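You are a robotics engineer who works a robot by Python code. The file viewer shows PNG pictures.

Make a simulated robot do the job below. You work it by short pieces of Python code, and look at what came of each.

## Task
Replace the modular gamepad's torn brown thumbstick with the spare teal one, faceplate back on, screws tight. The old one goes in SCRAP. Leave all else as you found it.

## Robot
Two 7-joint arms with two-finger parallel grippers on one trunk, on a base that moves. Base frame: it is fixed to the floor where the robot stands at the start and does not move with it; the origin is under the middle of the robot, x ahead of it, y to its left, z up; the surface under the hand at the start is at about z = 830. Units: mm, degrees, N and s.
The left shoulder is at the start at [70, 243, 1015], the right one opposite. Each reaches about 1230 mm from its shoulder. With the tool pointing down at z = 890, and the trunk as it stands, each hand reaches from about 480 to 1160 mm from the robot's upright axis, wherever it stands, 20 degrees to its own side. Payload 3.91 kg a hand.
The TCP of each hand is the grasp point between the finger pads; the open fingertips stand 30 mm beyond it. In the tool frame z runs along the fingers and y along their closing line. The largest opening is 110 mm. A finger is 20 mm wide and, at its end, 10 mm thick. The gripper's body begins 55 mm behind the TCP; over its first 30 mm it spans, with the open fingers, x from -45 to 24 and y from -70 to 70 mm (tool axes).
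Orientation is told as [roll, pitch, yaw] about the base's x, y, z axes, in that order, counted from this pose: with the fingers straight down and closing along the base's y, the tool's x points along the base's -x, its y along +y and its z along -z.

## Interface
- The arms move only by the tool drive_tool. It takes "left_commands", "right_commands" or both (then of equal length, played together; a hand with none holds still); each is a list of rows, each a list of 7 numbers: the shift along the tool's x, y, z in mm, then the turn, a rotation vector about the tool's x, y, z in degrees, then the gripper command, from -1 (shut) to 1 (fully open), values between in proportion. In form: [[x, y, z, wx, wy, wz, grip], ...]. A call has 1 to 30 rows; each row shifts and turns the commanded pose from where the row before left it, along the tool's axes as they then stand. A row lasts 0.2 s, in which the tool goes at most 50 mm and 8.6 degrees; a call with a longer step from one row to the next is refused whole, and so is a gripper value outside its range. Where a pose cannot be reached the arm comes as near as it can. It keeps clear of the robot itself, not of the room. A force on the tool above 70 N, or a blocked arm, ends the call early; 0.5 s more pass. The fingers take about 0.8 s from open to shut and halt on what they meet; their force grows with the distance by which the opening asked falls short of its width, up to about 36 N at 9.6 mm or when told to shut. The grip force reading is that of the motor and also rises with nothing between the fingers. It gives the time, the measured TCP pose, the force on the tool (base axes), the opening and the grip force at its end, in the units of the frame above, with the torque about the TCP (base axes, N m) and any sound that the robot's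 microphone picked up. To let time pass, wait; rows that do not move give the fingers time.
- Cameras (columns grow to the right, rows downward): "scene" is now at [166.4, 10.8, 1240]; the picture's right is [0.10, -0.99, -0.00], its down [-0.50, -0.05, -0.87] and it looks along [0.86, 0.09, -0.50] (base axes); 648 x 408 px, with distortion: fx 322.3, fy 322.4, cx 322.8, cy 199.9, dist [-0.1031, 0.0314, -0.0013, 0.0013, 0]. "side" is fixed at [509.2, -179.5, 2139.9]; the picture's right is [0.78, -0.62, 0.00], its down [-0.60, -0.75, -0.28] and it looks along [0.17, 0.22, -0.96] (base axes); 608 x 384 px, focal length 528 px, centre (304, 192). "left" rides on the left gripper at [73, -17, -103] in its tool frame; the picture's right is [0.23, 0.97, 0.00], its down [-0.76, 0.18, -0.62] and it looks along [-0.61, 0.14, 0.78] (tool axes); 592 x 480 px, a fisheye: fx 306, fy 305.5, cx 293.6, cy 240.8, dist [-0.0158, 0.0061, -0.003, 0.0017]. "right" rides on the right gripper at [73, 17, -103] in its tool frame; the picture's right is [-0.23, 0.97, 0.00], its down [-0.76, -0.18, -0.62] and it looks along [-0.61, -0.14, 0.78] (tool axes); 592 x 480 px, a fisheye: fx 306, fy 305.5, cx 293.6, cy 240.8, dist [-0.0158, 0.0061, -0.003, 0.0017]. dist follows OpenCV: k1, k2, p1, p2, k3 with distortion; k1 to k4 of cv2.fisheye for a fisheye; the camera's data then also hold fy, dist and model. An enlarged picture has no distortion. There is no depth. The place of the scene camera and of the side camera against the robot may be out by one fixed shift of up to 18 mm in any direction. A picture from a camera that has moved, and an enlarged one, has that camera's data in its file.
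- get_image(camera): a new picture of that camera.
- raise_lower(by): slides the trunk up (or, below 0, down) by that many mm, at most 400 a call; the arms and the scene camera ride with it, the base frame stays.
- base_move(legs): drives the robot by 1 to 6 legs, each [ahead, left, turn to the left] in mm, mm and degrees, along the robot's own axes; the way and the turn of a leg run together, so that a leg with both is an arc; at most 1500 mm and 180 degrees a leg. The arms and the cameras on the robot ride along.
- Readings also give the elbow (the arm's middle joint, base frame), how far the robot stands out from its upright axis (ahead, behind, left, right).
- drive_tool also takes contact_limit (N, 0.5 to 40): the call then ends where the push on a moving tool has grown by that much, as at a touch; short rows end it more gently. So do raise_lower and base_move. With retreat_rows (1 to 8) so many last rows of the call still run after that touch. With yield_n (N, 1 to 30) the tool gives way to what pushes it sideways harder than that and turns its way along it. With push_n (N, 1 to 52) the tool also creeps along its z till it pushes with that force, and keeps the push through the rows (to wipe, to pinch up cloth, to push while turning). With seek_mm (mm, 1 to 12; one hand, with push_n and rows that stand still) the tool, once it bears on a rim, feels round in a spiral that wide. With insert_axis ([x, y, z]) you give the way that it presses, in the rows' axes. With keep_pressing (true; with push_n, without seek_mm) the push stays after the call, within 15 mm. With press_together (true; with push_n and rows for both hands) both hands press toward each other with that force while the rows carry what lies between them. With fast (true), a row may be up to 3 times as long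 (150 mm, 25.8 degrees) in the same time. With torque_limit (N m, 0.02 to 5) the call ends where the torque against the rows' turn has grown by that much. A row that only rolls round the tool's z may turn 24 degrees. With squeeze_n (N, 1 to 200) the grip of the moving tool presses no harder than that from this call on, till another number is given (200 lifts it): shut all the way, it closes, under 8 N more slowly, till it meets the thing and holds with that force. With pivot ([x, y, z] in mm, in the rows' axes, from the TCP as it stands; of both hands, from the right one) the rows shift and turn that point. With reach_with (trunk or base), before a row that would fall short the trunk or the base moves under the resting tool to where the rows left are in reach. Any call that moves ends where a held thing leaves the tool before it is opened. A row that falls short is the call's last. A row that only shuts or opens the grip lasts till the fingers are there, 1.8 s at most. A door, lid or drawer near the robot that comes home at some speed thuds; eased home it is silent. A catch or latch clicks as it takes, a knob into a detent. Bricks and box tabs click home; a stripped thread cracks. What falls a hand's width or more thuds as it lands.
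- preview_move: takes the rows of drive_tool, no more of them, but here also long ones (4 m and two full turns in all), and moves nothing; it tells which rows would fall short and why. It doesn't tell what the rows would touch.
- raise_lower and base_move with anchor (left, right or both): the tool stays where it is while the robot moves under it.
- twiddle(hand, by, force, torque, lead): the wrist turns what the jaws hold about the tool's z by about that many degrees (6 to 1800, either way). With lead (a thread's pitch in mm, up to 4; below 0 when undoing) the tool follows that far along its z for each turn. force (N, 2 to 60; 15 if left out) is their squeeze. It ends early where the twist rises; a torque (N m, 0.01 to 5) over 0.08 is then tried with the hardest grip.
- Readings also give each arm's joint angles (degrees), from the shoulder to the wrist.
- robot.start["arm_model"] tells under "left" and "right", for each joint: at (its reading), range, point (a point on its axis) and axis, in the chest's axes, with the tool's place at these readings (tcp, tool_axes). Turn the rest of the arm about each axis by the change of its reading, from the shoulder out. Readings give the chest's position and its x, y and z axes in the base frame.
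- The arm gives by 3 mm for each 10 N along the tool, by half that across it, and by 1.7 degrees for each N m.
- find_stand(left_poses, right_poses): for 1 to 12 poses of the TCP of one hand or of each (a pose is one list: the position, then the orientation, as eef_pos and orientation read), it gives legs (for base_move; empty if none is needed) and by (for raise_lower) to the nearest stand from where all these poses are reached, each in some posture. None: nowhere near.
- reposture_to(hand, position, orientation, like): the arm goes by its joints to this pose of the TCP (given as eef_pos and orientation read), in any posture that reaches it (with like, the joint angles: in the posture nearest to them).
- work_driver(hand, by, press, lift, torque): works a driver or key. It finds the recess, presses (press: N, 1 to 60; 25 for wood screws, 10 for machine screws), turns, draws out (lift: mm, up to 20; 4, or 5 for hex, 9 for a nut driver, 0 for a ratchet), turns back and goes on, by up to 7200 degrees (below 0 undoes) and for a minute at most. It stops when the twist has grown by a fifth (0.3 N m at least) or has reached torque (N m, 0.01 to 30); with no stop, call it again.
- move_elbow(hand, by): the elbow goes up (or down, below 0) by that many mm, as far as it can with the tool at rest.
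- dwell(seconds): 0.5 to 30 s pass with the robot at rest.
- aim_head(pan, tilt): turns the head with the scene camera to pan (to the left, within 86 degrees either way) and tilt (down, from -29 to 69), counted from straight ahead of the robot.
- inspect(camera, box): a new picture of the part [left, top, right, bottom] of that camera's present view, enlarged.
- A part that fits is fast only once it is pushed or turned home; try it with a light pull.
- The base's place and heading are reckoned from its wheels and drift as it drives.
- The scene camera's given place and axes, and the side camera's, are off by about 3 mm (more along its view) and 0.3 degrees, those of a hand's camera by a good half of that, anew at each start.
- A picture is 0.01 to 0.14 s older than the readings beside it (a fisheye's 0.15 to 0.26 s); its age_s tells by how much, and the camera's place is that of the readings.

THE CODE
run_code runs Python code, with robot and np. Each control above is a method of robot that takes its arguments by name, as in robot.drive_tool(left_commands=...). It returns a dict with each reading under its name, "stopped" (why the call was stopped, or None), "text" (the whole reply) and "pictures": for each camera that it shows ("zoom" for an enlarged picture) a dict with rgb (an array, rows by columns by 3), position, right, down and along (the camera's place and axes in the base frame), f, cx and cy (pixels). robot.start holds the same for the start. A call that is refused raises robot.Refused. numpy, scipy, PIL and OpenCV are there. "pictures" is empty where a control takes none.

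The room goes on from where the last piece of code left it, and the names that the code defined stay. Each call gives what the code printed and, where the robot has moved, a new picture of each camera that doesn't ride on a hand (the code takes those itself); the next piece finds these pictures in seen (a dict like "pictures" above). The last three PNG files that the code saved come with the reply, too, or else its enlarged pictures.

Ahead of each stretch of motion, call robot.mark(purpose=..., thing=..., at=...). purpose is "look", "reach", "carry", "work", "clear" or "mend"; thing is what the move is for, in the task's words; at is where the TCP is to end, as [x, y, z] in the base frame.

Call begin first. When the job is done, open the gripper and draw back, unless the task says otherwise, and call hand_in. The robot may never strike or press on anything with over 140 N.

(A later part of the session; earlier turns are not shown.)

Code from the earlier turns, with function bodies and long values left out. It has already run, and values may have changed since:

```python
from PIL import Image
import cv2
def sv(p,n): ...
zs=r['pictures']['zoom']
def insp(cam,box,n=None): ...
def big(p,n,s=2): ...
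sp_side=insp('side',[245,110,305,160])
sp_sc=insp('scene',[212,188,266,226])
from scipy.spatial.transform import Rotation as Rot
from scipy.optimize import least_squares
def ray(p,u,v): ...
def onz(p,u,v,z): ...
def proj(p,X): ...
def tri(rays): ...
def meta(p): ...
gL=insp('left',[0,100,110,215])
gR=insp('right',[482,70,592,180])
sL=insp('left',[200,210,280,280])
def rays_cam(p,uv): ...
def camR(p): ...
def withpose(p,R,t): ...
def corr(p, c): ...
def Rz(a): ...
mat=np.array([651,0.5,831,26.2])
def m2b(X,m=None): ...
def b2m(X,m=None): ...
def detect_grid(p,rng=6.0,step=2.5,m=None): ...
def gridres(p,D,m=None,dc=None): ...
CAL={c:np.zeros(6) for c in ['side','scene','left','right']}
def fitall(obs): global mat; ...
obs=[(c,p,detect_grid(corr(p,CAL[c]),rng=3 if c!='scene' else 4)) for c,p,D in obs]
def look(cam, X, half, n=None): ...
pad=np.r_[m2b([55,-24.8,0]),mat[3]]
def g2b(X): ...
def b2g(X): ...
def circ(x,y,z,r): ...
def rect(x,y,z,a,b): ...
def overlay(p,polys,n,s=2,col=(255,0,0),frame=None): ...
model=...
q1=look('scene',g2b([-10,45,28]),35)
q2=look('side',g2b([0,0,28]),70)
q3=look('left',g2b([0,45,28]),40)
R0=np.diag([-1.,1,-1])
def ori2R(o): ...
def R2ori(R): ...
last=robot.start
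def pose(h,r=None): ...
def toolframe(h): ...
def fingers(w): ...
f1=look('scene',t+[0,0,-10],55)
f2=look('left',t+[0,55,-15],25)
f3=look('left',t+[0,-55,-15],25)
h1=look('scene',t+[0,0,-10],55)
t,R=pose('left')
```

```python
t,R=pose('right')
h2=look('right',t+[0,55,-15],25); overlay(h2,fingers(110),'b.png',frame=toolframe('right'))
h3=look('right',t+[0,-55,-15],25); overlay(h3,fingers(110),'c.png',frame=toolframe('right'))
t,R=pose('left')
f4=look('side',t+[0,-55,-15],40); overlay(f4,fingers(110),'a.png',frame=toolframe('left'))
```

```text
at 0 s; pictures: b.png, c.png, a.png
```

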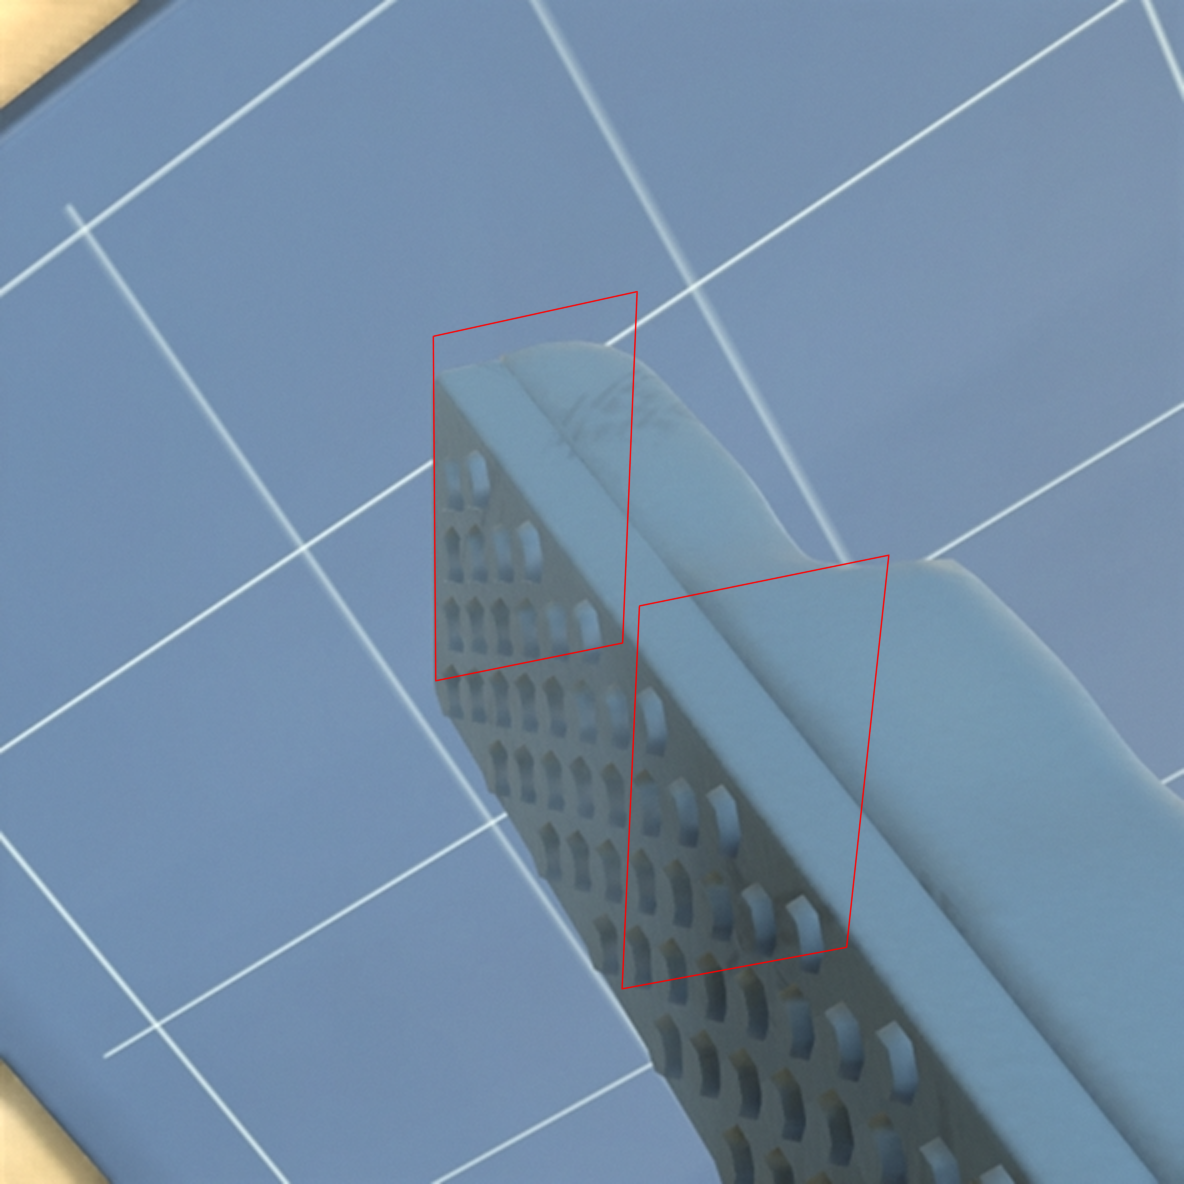

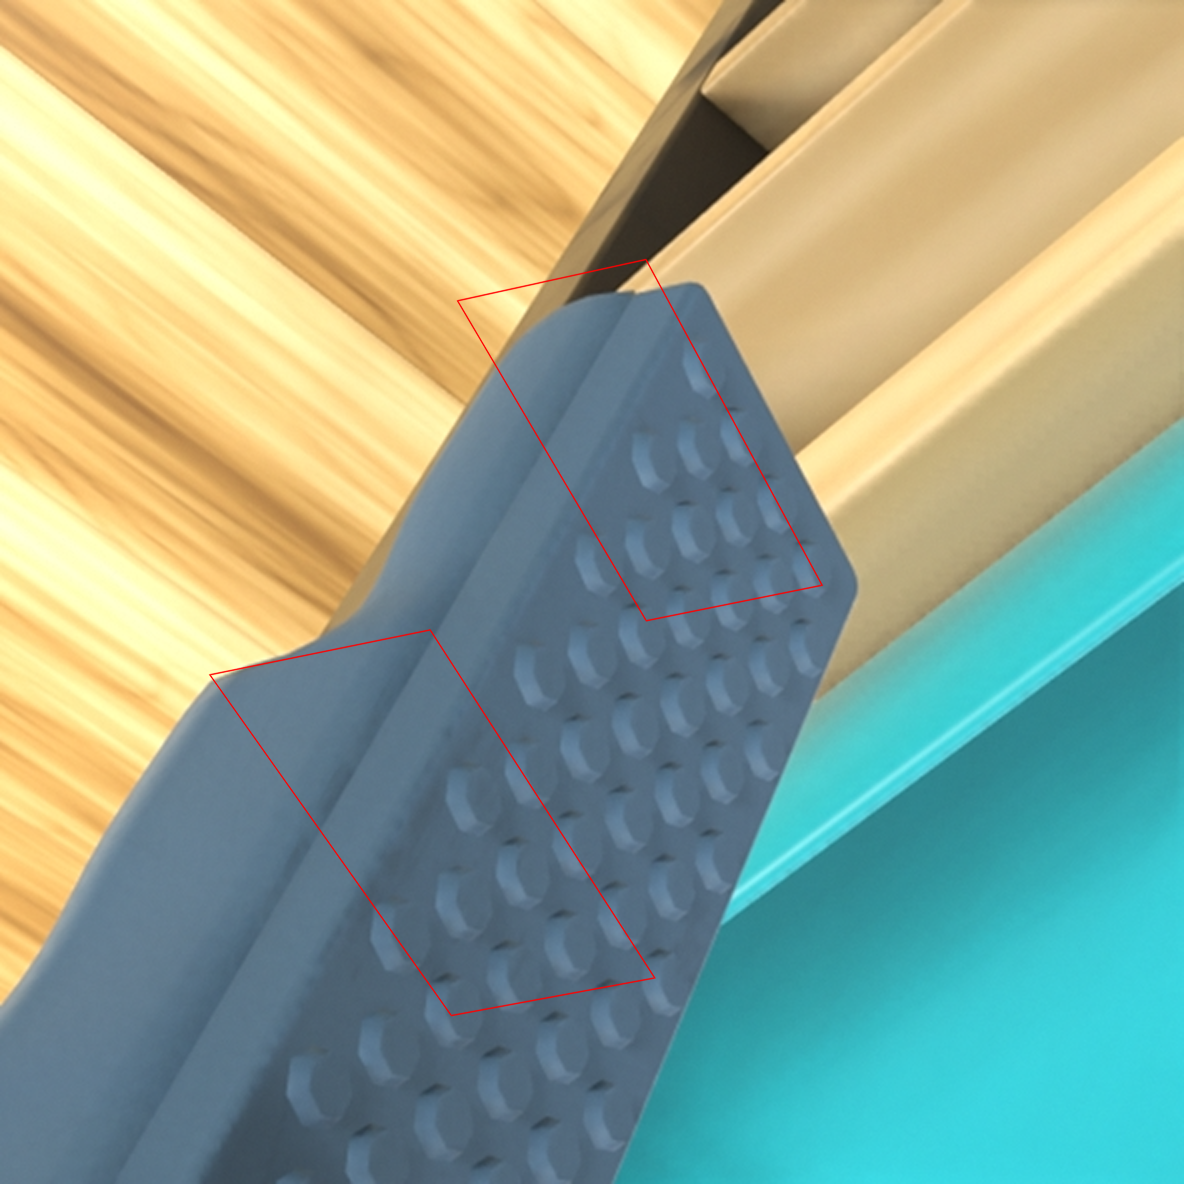

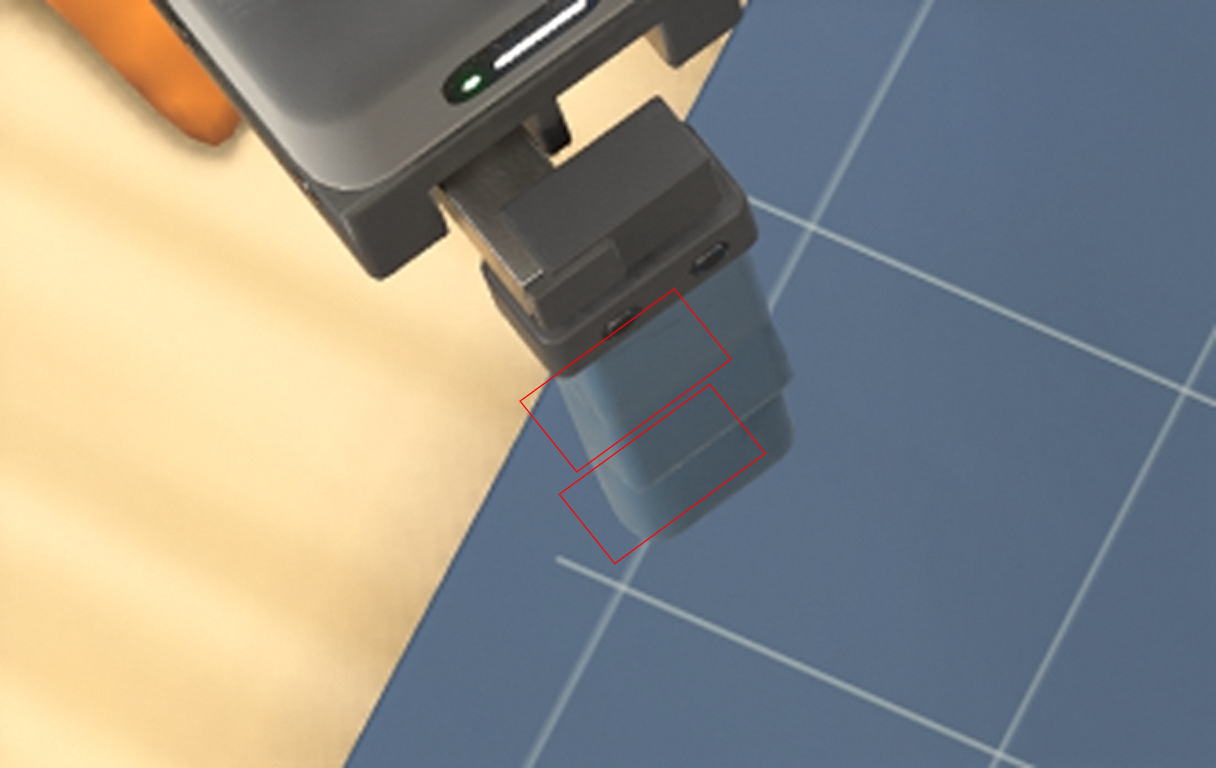

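```python
t,R=pose('right')
for p,a,b,nom in [(h2,(435,373),(163,573),(10,55,30)),(h3,(701,280),(998,610),(10,-55,30)),(h3,(860,584),(920,549),(-10,-55,30))]:
    X,e=tri([ray(p,a[0]/2,a[1]/2),ray(h1,b[0]/2,b[1]/2)]); print(X-(t+R@np.array(nom)),e)
from scipy.spatial.transform import Slerp
GR={'left':1.0,'right':1.0}
def gcmd(w): return float(np.clip(w/55-1,-1,1))
def bez(P,s):
    P=[np.array(p,float) for p in P]
    while len(P)>1: P=[a*(1-s)+b*s for a,b in zip(P[:-1],P[1:])]
    return P[0]
def ease(n): 
    u=np.arange(1,n+1)/n; return .25*u+.75*(u*u*(3-2*u))
def torows(t,R,poses,grips):
    rows=[]
    for (t2,R2),g in zip(poses,grips):
        rows.append([float(v) for v in np.r_[R.T@(t2-t),Rot.from_matrix(R.T@R2).as_rotvec(degrees=True),g]]); t,R=t2,R2
    return rows
def curve(h,ctrl,R1=None,n=10,grip=None,rspan=(0,1),gspan=(0,1),start=None):
    t,R=start or pose(h); R1=R if R1 is None else R1
    ss=np.linspace(0,1,200); C=np.array([bez([t]+list(ctrl),s) for s in ss]); L=np.r_[0,np.cumsum(np.linalg.norm(np.diff(C,axis=0),axis=1)+1e-9)]
    sl=Slerp([0,1],Rot.from_matrix([R,R1])); g0=GR[h]; g1=g0 if grip is None else grip
    fr=lambda s,sp: float(np.clip((s-sp[0])/(sp[1]-sp[0]),0,1))
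    poses=[(np.array([np.interp(s*L[-1],L,C[:,k]) for k in range(3)]),sl(fr(s,rspan)).as_matrix()) for s in ease(n)]
    return torows(t,R,poses,[g0+(g1-g0)*fr(s,gspan) for s in ease(n)])
def still(g,n=1): return [[0,0,0,0,0,0,g]]*n
def show(r):
    print('t',r['time_s'],'stopped:',r['stopped'])
    for h in ('left','right'): print(' ',h,r[h+'_eef_pos'],r[h+'_orientation'],'F',r[h+'_wrist_force'],'T',r[h+'_ft_torque'],'w',r[h+'_grip_width'],'gf',r[h+'_finger_force'])
    known=set(robot.start.keys())
    for ln in r['text'].split('\n'):
        if ln.split(':')[0] not in known: print('  |',ln)
def drive(left=None,right=None,**k):
    global last
    if left is not None: k['left_commands']=left; GR['left']=left[-1][6]
    if right is not None: k['right_commands']=right; GR['right']=right[-1][6]
    last=robot.drive_tool(**k); show(last); return last
OFF={'left':np.array([4.4,0.6,-3.9]),'right':np.array([4.4,0.6,-3.9])}  # camera frame minus reading
def tcp_for(h,tip,R): return np.array(tip)-30*R[:,2]-OFF[h]
aH=np.array([-np.cos(np.radians(20)),-np.sin(np.radians(20)),0]); nH=np.array([np.sin(np.radians(20)),-np.cos(np.radians(20)),0])
RH=ori2R([0,-57,pad[3]+20]); print(RH)
tH=tcp_for('right',g2b(61*aH+42.3*nH+[0,0,13]),RH)
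RL=ori2R([0,0,pad[3]]); tL=tcp_for('left',g2b([-16,62,62]),RL)
rr=curve('right',[tH-150*RH[:,2]+[30,-20,20],tH-45*RH[:,2]],RH,n=14,grip=gcmd(56),rspan=(0,.95))
rl=curve('left',[tL+[0,10,70],tL],RL,n=14,grip=gcmd(29))
print(tH,tL)
print(robot.preview_move(left_commands=rl+[[0,0,26,0,0,0,0],[0,0,0,0,0,90,0],[0,0,0,0,0,-90,0],[0,-124,0,0,0,0,0],[0,0,0,0,0,45,0],[0,0,0,0,0,45,0],[0,0,0,0,0,-130,0]],right_commands=rr+[[0,0,45,0,0,0,0]]+still(0,6))['text'])
```

```text
[ 4.    1.28 -4.15] [0.07 0.07]
[ 3.67 -0.1  -4.21] [0.07 0.07]
[ 3.02 -0.28 -4.27] [0.05 0.05]
[[-0.37 -0.73  0.57]
 [-0.4   0.68  0.61]
 [-0.84  0.   -0.54]]
[676.79 -88.86 867.17] [662.7   51.03 929.83]
every row is in reach
at 0 s; pictures: scene, side
```

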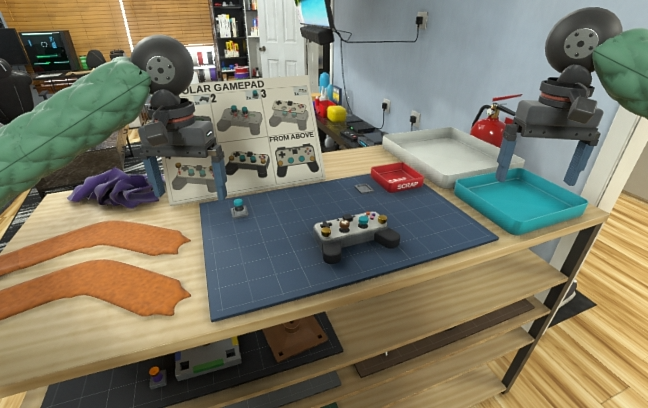

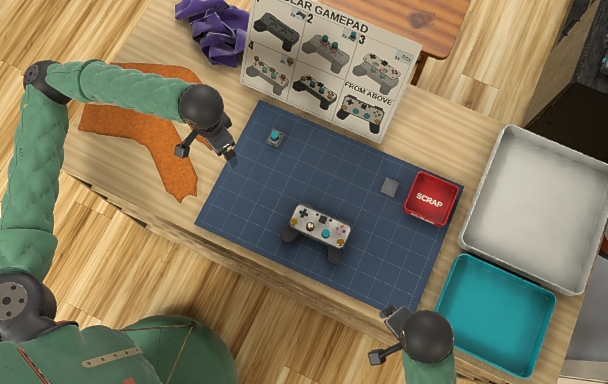

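```python
OFF['right']=np.array([3.7,0.5,-4.2])
zsc=corr(zs,CAL['side'])
print('mat edge',b2m(onz(zsc,0,547/2,mat[2])),'table edge',b2m(onz(zsc,0,610/2,mat[2]-3)))
for c in [(73,17,-103),(87,5,-92),(85,35,-92),(105,10,-120),(102,40,-120),(24,70,-55),(24,-70,-55),(10,28,30)]:
    print(c,b2m(tH+OFF['right']+RH@np.array(c)))
n1=look('scene',m2b([195,-110,3]),30,'a.png'); n2=look('side',m2b([195,-110,3]),30,'b.png')
A=corr(sp_side,CAL['side']);B=corr(sp_sc,CAL['scene']);C=corr(sL,CAL['left'])
for nm,a,b,c in [('captop',(603,378),(633,276),(556,848)),('FL',(516,460),(560,526),(692,501)),('FR',(643,515),(789,487),(383,558)),('BL',None,(531,418),(796,741)),('BR',(703,392),(756,378),None),('nestinFL',(508,480),(558,597),(716,420))]:
    X,e=tri([ray(p,u[0]/2,u[1]/2) for p,u in((A,a),(B,b),(C,c)) if u]); print(nm,b2m(X),e)
gd=insp('side',[278,48,304,72]); big(gd,'c.png')
```

```text
mat edge [-66.03 109.78   0.  ] table edge [-81.4  102.53  -3.  ]
(73, 17, -103) [-136.52 -120.96   23.91]
(87, 5, -92) [-130.91 -131.69    6.18]
(85, 35, -92) [-140.14 -103.13    7.86]
(105, 10, -120) [-163.9  -138.37    6.34]
(102, 40, -120) [-172.62 -109.62    8.85]
(24, 70, -55) [-91.74 -48.26  38.87]
(24, -70, -55) [ -43.85 -179.82   38.87]
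(10, 28, 30) [ -3.22 -60.74   4.31]
captop [227.48 180.23  35.19] [0.09 0.34 0.36]
FL [215.17 192.13  13.82] [0.21 0.15 0.12]
FR [215.23 168.12  13.33] [0.08 0.1  0.1 ]
BL [239.02 192.21  13.78] [0.02 0.02]
BR [239.73 168.13  13.32] [0.24 0.24]
nestinFL [213.86 193.53   6.05] [0.19 0.14 0.05]
at 0 s; pictures: a.png, b.png, c.png
```

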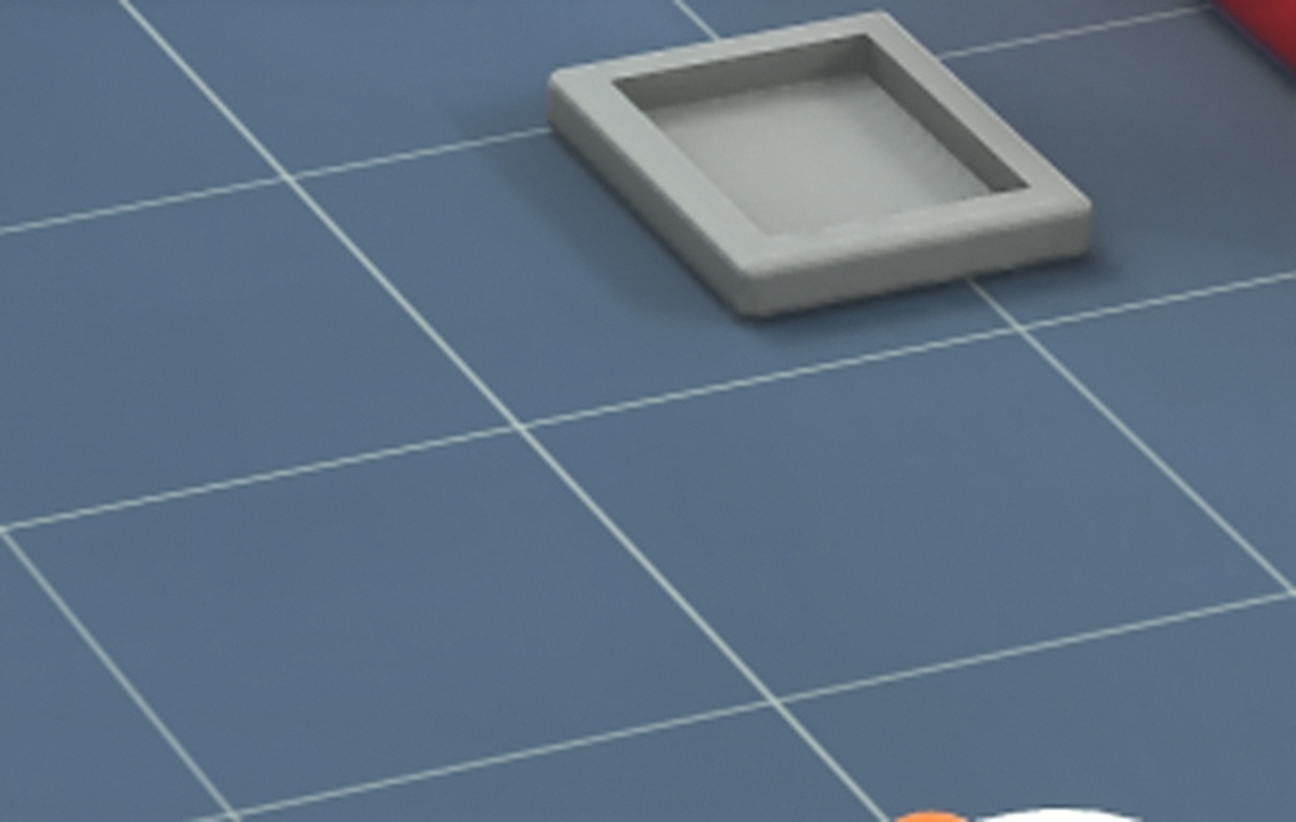

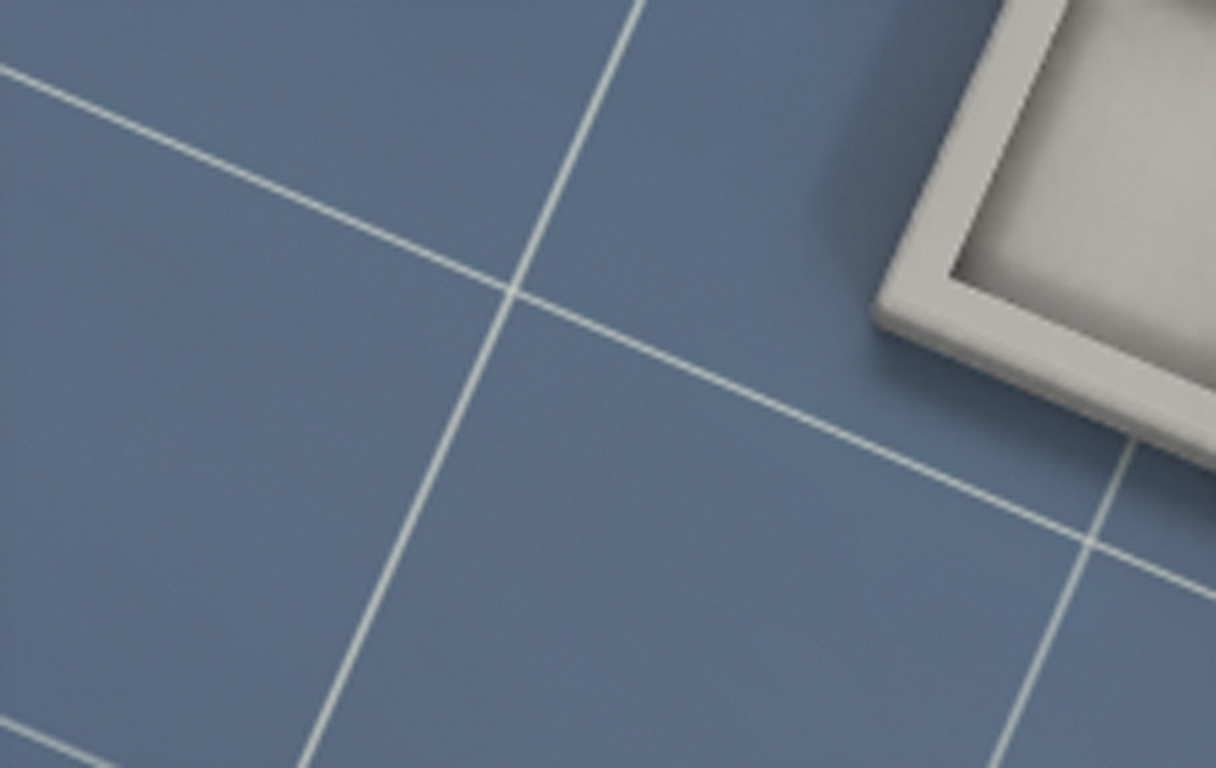

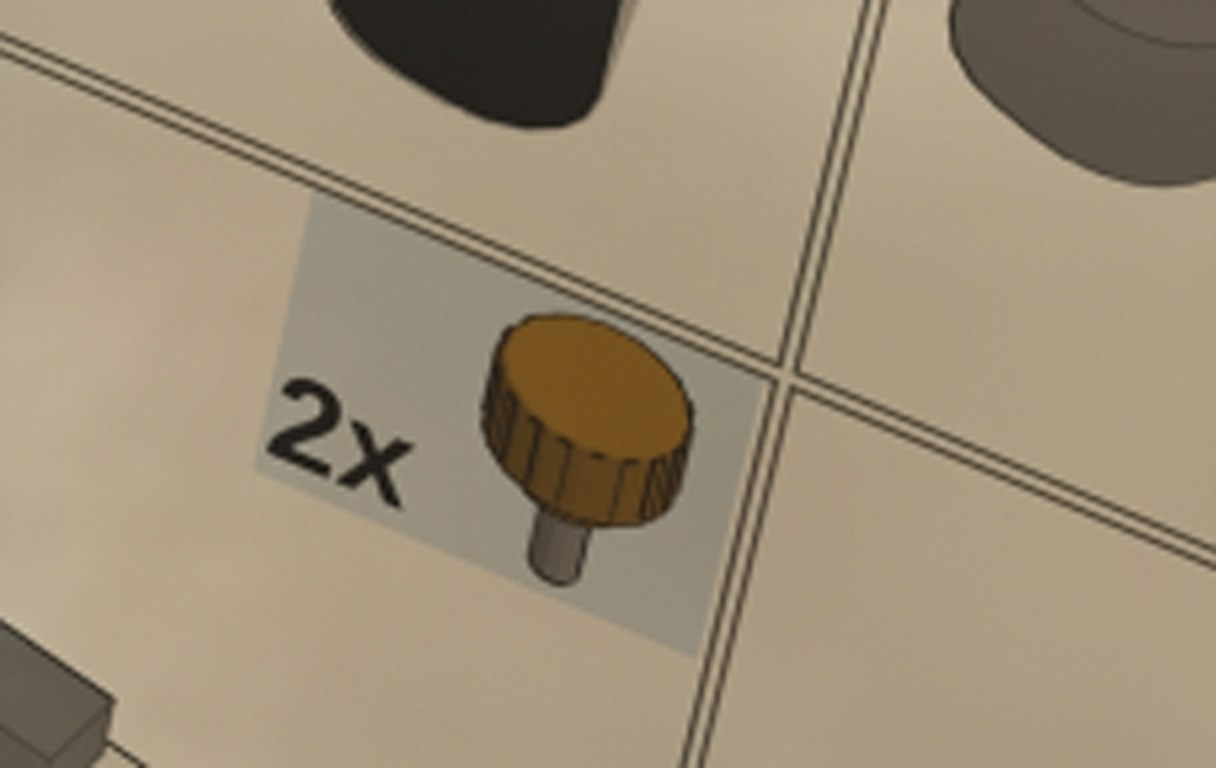

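```python
print([b2m(onz(n1,u/2,v/2,mat[2]+6)) for u,v in [(611,81),(865,34),(1029,187),(762,236)]])
tH=tcp_for('right',g2b(61*aH+42.3*nH+[0,0,13.5]),RH)
rr=curve('right',[tH-150*RH[:,2]+[30,-20,20],tH-40*RH[:,2]],RH,n=14,grip=gcmd(52),rspan=(0,.95))
rl=curve('left',[tL+[0,10,70],tL],RL,n=14,grip=gcmd(29))
robot.mark(purpose='reach',thing="left screw and the gamepad's handle",at=list(tL))
r=drive(rl,rr)
print('aim',tL,R2ori(RL),tH-40*RH[:,2],R2ori(RH)); print(r['text'])
```

```text
[array([ 246.71, -131.53,    6.  ]), array([ 246.76, -158.24,    6.  ]), array([ 214.08, -158.18,    6.  ]), array([ 214.42, -131.  ,    6.  ])]
t 4.2 stopped: None
  left [661.9, 52.2, 931.3] [-0.1, 0.1, 26.6] F [0.1, -1.0, -0.3] T [-0.01, 0.01, -0.03] w 28.3 gf 0.0
  right [654.3, -113.1, 890.1] [0.1, -57.1, 46.6] F [0.7, 0.2, 0.2] T [0.03, -0.01, 0.0] w 52.0 gf 0.1
  | left joints allow a turn about the tool's z of: [270.0, -70.0]
  | right joints allow a turn about the tool's z of: [190.0, -270.0]
aim [662.7   51.03 929.83] [ 0.   0.  26.8] [ 654.52 -113.22  889.76] [ -0.  -57.   46.8]
time_s: 4.2
left_eef_pos: [661.9, 52.2, 931.3]
left_orientation: [-0.1, 0.1, 26.6]
left_wrist_force: [0.1, -1.0, -0.3]
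left_ft_torque: [-0.01, 0.01, -0.03]
left_grip_width: 28.3
left_finger_force: 0.0
left_joint angles: [95.0, 36.2, -82.9, 115.0, 97.5, -97.2, 106.1]
left_elbow: [527.8, 532.5, 1059.5]
right_eef_pos: [654.3, -113.1, 890.1]
right_orientation: [0.1, -57.1, 46.6]
right_wrist_force: [0.7, 0.2, 0.2]
right_ft_torque: [0.03, -0.01, 0.0]
right_grip_width: 52.0
right_finger_force: 0.1
right_joint angles: [68.8, 59.1, -68.1, 135.1, 54.9, -49.8, 35.4]
right_elbow: [359.7, -690.2, 915.9]
left joints allow a turn about the tool's z of: [270.0, -70.0]
right joints allow a turn about the tool's z of: [190.0, -270.0]
trunk travel left (down, up): [-460.0, 480.0]
robot x, y, heading: [-0.7, -3.6, 0.0]
stands out: [713.0, 270.0, 612.0, 777.0]
chest position: [9.6, -1.8, 1014.2]
chest axes: [[1.0, 0.0, -0.0089], [0.0, 1.0, 0.0012], [0.0089, -0.0012, 1.0]]
head pan, tilt: [5.9, 29.6]
at 4 s; pictures: scene, side
```

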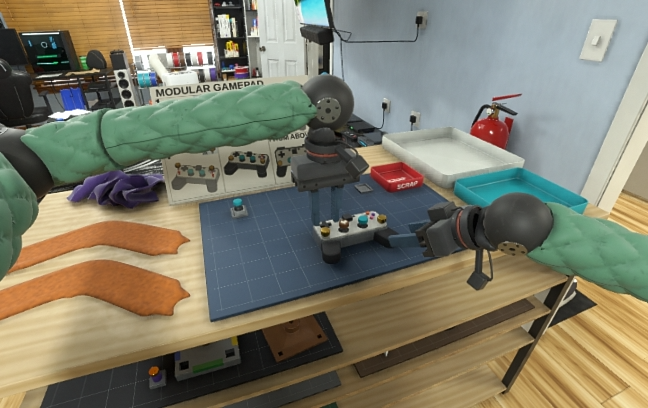

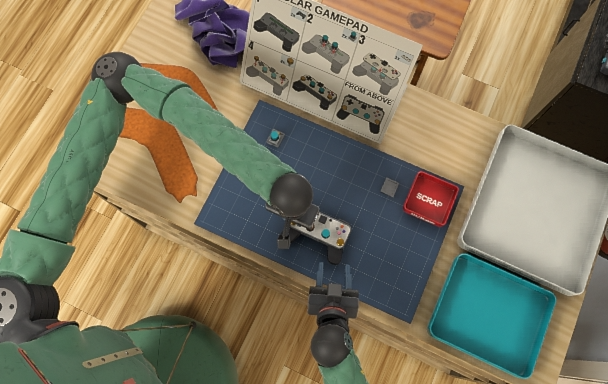

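```python
def fitcam(cam,ps,sp=2.,sr=.3,verbose=True):
    c0=CAL[cam].copy(); c=c0.copy()
    for rng in (6,3):
        Ds=[detect_grid(corr(p,c),rng=rng,step=2.5 if cam in('scene','side') else 1.25) for p in ps]
        it=[(p,D,rays_cam(p,D[:,3:])) for p,D in zip(ps,Ds) if len(D)]
        def f(x,raw=False):
            r=np.concatenate([gridres(corr(p,x),D,None,dc) for p,D,dc in it])
            if raw: return r
            r=r/(.5 if rng==6 else .15); r=np.sign(r)*np.sqrt(np.log1p(r*r))
            return np.r_[r,(x-c0)[:3]/sp,(x-c0)[3:]/sr]
        c=least_squares(f,c).x
    r=f(c,True)
    if verbose: print(cam,'n',len(r),'med',np.round(np.median(np.abs(r)),3),'cal',c)
    CAL[cam]=c; return c
BOX=dict(scene=[[198,195,300,260],[200,250,320,325],[290,175,400,230],[305,240,420,300],[390,190,500,265]],
 left=[[60,40,230,210],[210,20,380,190],[360,40,530,210],[90,130,260,300],[330,130,500,300]],
 right=[[60,40,230,210],[210,20,380,190],[360,40,530,210],[90,130,260,300],[330,130,500,300]])
HE={}
for h,p in (('left',gL),('right',gR)):
    t,R=pose(h,robot.start); q=corr(p,CAL[h]); Rc=camR(q)
    HE[h]=(Rc.T@(t+OFF[h]+30*R[:,2]-q['position']),Rc.T@R)   # fingertip centre and tool axes in the camera frame
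def locate(cam):
    ps=[insp(cam,b) for b in BOX[cam]]; fitcam(cam,ps)
    if cam in HE:
        q=corr(ps[0],CAL[cam]); Rc=camR(q); tip=q['position']+Rc@HE[cam][0]; Rt=Rc@HE[cam][1]
        t,R=pose(cam); off=tip-(t+30*R[:,2])
        print(' tip in pad frame',b2g(tip),'ori',R2ori(Rt),'offset',off); return tip,Rt,off
locate('scene'); a=locate('left'); b=locate('right')
def tipframe(a): return lambda X: (np.asarray(X,float)-[0,0,30])@a[1].T+a[0]
model=[circ(-16,s*62,z,9.3) for s in(1,-1) for z in (43.6,34)]+[circ(-11,s*21,z,10) for s in(1,-1) for z in (47.3,39.5)]+[circ(-11,s*21,29.6,10.8) for s in(1,-1)]+[rect(19,0,z,9,9) for z in (39.5,29.6)]+[rect(3,0,29.6,30,73)]
q1=look('scene',g2b([-16,62,55]),30); overlay(q1,model+[b2g(tipframe(a)(L)) for L in fingers(28.3)],'a.png')
q2=look('left',g2b([-16,62,50]),40); overlay(q2,model+[b2g(tipframe(a)(L)) for L in fingers(28.3)],'b.png')
q3=look('side',g2b([-55,-65,25]),45); overlay(q3,model+[b2g(tipframe(b)(L)) for L in fingers(52)]+[np.array([aa*aH+nn*nH+[0,0,z] for aa in (40,110)]) for nn in (24.3,60.3) for z in (2,22)],'c.png')
```

```text
scene n 1757 med 0.076 cal [ 5.59  2.81 -3.33 -0.09 -0.09 -0.05]
left n 2197 med 0.024 cal [-3.95 -2.09  1.08  0.01 -0.01 -0.01]
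 tip in pad frame [-16.91  61.79  62.25] ori [-0.04  0.18 26.62] offset [ 4.51 -1.1  -5.12]
right n 1350 med 0.028 cal [-2.37 -2.23 -0.57 -0.02  0.25 -0.05]
 tip in pad frame [-74.39 -72.45  35.96] ori [ -0.18 -56.91  46.8 ] offset [ 4.04  0.05 -3.91]
at 4 s; pictures: a.png, b.png, c.png
```

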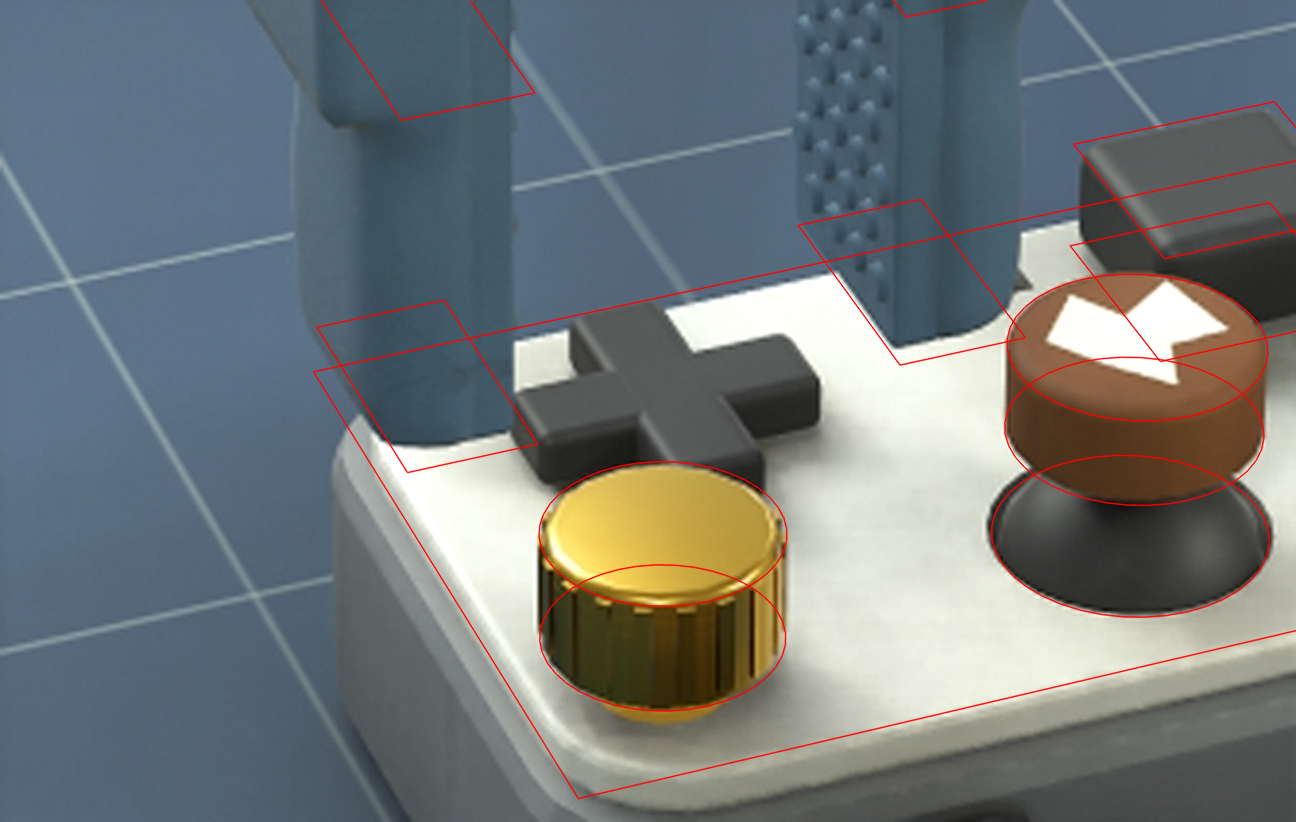

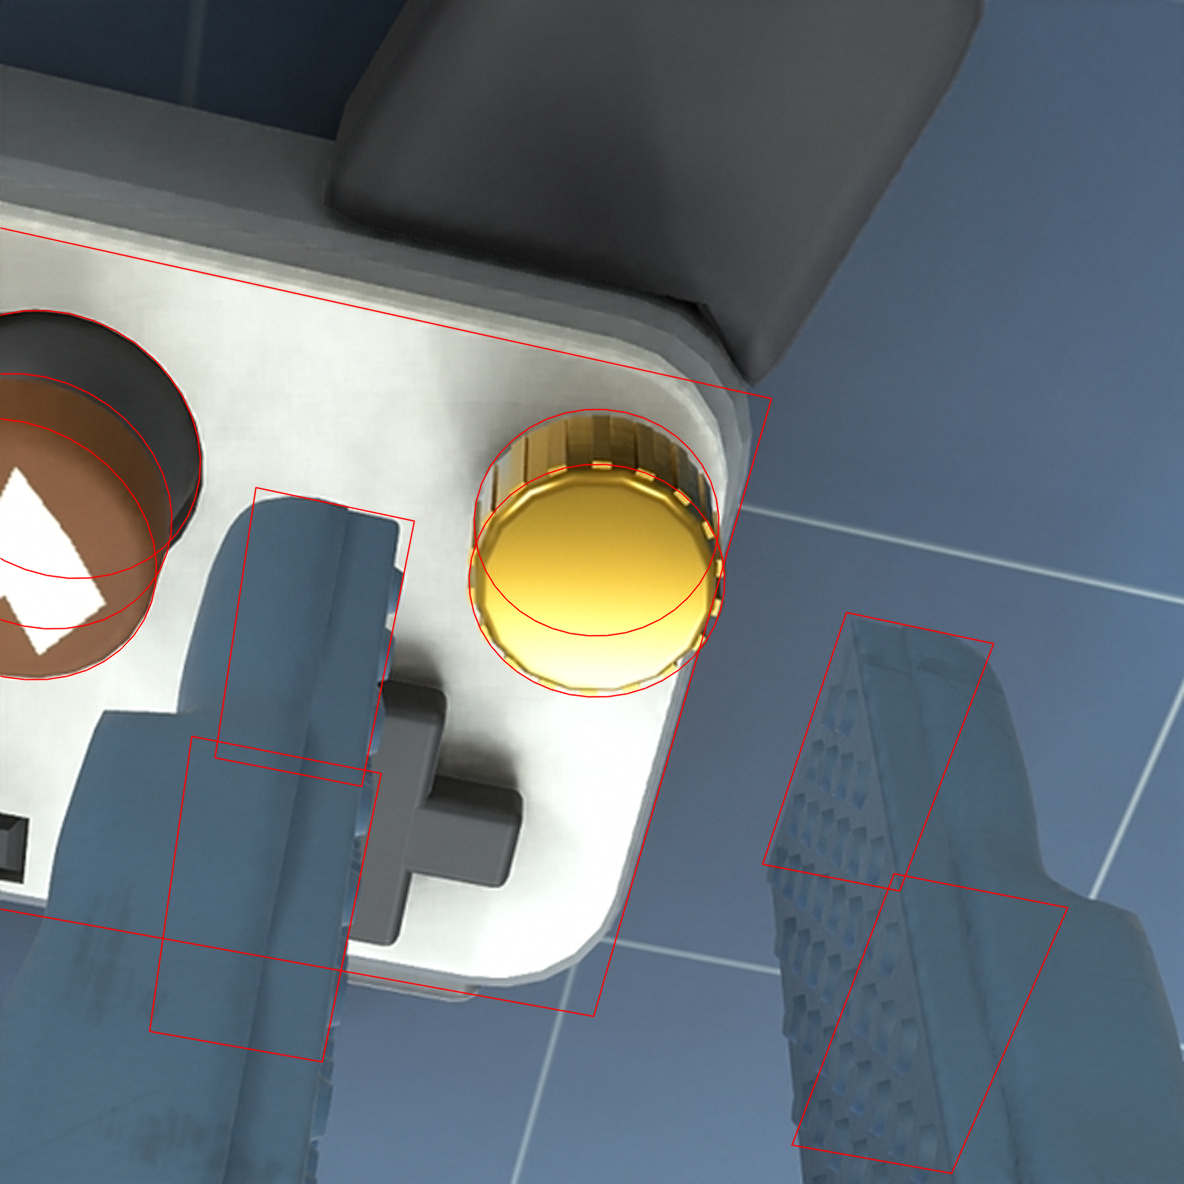

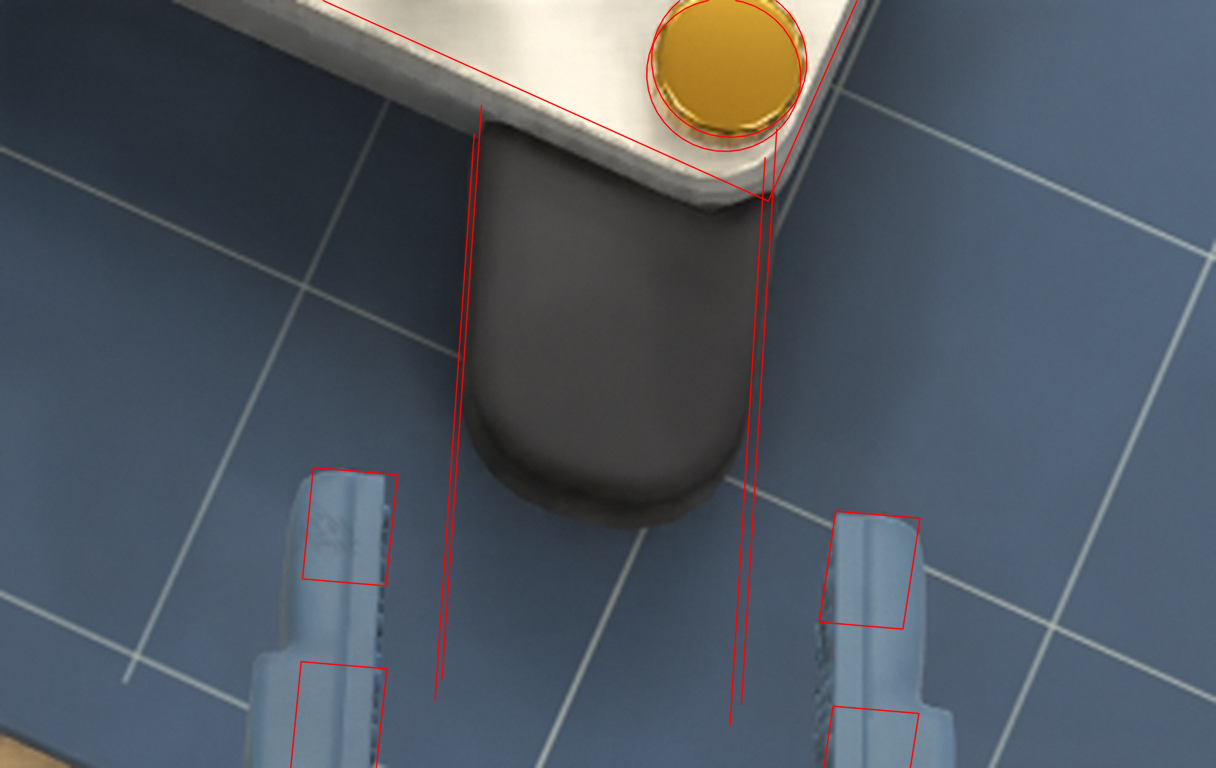

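```python
for nm,u,v,nom in [('y-',(399,520),(896,349),(10,-14.15,30)),('y+',(853,619),(513,433),(10,14.15,30))]:
    X,e=tri([ray(q2,u[0]/2,u[1]/2),ray(q1,v[0]/2,v[1]/2)]); print(nm,(X-a[0])@a[1]+[0,0,30],nom,e)
def testf(cam,ps):
    c=CAL[cam]
    it=[(p,detect_grid(corr(p,c),rng=4,step=1.5)) for p in ps]
    def mod(p,x):
        q=corr(p,x[:6]); q['f']=p['f']*(1+x[6]/100); q['cx']=p['cx']+x[7]; q['cy']=p['cy']+x[8]; return q
    for nfree in (6,7,9):
        def f(y):
            x=np.r_[y,np.zeros(9-nfree)]
            r=np.concatenate([gridres(mod(p,x),D) for p,D in it if len(D)])/.1
            return np.sign(r)*np.sqrt(np.log1p(r*r))
        s=least_squares(f,np.r_[c,0,0,0][:nfree]); print(cam,nfree,s.x,round(s.cost,1))
for cam in ('scene','left','right'): testf(cam,[insp(cam,b) for b in BOX[cam]])
testf('side',[p for c,p,D in obs if c=='side'])
testf('scene',[p for c,p,D in obs if c=='scene'])
```

```text
y- [  9.84 -14.58  29.08] (10, -14.15, 30) [0.68 0.68]
y+ [ 9.25 15.17 29.7 ] (10, 14.15, 30) [0.69 0.69]
scene 6 [ 5.59  2.81 -3.33 -0.09 -0.09 -0.05] 758.7
scene 7 [ 5.67  2.86 -2.68 -0.08 -0.1  -0.05 -0.1 ] 751.9
scene 9 [ 6.08  2.8  -2.24 -0.08 -0.05 -0.05 -0.19  2.75 -0.13] 706.0
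left 6 [-3.95 -2.11  1.08  0.01 -0.01 -0.02] 251.2
left 7 [-3.95 -2.1   1.11  0.01 -0.01 -0.02 -0.01] 251.0
left 9 [-3.9  -2.04  1.08  0.01 -0.   -0.01 -0.    0.27  0.22] 245.8
right 6 [-2.33 -2.18 -0.65 -0.02  0.25 -0.04] 156.7
right 7 [-2.35 -2.19 -0.63 -0.02  0.25 -0.04 -0.01] 156.6
right 9 [-2.38 -2.21 -0.57 -0.03  0.24 -0.04 -0.06 -0.33  0.11] 143.3
side 6 [ 1.66  7.74 -1.1  -0.03  0.11  0.06] 922.8
side 7 [ 1.66  7.79 -1.85 -0.03  0.11  0.06  0.06] 922.7
side 9 [ 1.89  7.59 -2.16 -0.03  0.1   0.06  0.08  0.17 -0.11] 918.9
scene 6 [ 5.32  3.06 -3.27 -0.07 -0.08 -0.05] 895.9
scene 7 [ 5.39  3.1  -2.66 -0.07 -0.08 -0.05 -0.09] 888.1
scene 9 [ 5.65  3.06 -2.48 -0.07 -0.05 -0.05 -0.13  1.69  0.11] 863.0
at 4 s; pictures: 103_zoom.png, 104_zoom.png, 105_zoom.png
```

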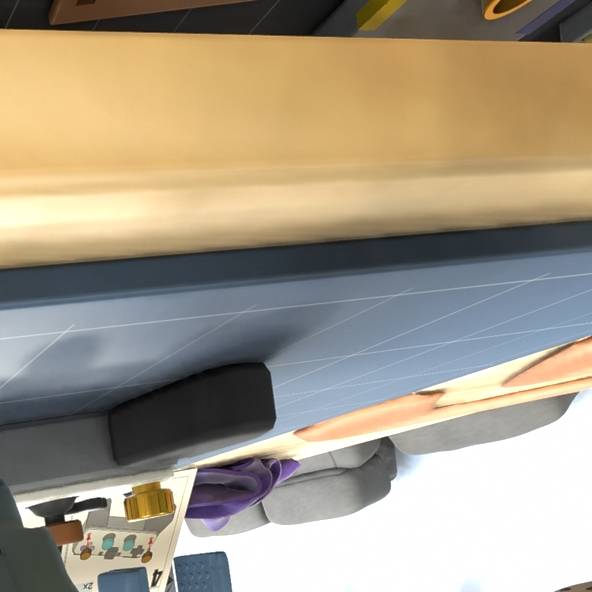

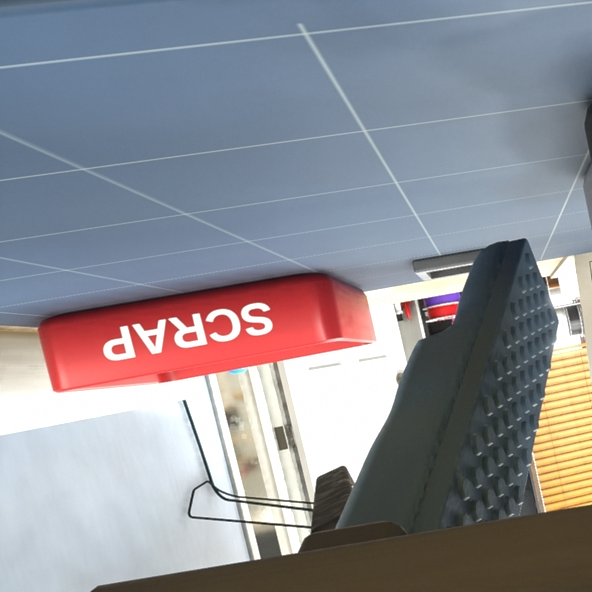

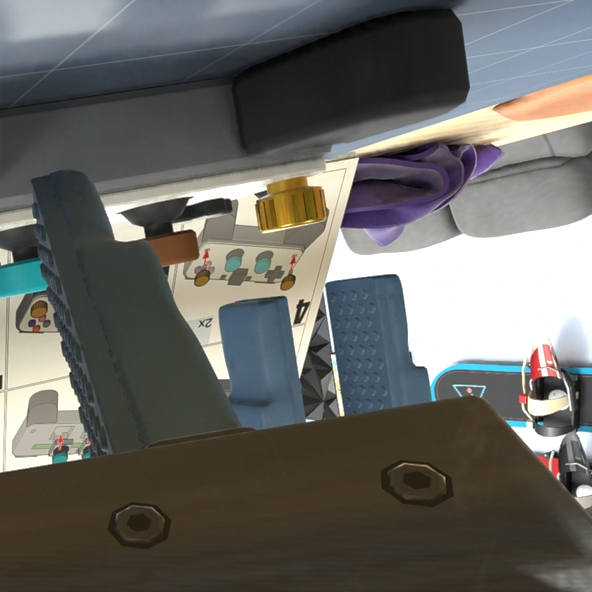

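```python
def wait(s=.5):
    global last
    last=robot.dwell(seconds=s); show(last); return last
wait(.5)
locate('scene'); a=locate('left'); b=locate('right')
q1=look('scene',g2b([-16,62,55]),30); overlay(q1,model+[b2g(tipframe(a)(L)) for L in fingers(28.3)],'a.png')
q3=look('right',g2b([-16,62,50]),35); overlay(q3,model+[b2g(tipframe(a)(L)) for L in fingers(28.3)],'c.png')
```

```text
t 4.8 stopped: None
  left [662.0, 52.0, 931.1] [0.0, 0.1, 26.6] F [-0.4, -0.3, -0.5] T [0.03, 0.03, 0.01] w 28.3 gf 0.0
  right [654.4, -113.2, 890.0] [0.2, -57.1, 46.6] F [-0.2, 0.0, 0.4] T [-0.02, -0.01, 0.0] w 52.0 gf 0.2
  | left_mean force: [-0.47, -0.4, -0.39]
  | right_mean force: [-0.07, -0.55, 0.54]
scene n 1758 med 0.076 cal [ 5.52  2.87 -3.36 -0.08 -0.09 -0.05]
left n 2212 med 0.024 cal [-2.35 -1.18 -0.37  0.01 -0.03 -0.04]
 tip in pad frame [-17.45  63.07  63.76] ori [-0.05  0.18 26.62] offset [ 3.38 -0.04 -3.41]
right n 1473 med 0.026 cal [-1.37 -1.51 -0.71 -0.03  0.26 -0.06]
 tip in pad frame [-74.72 -71.78  36.76] ori [ -0.18 -56.91  46.81] offset [ 3.37  0.57 -3.02]
at 5 s; pictures: scene, side, a.png, c.png
```

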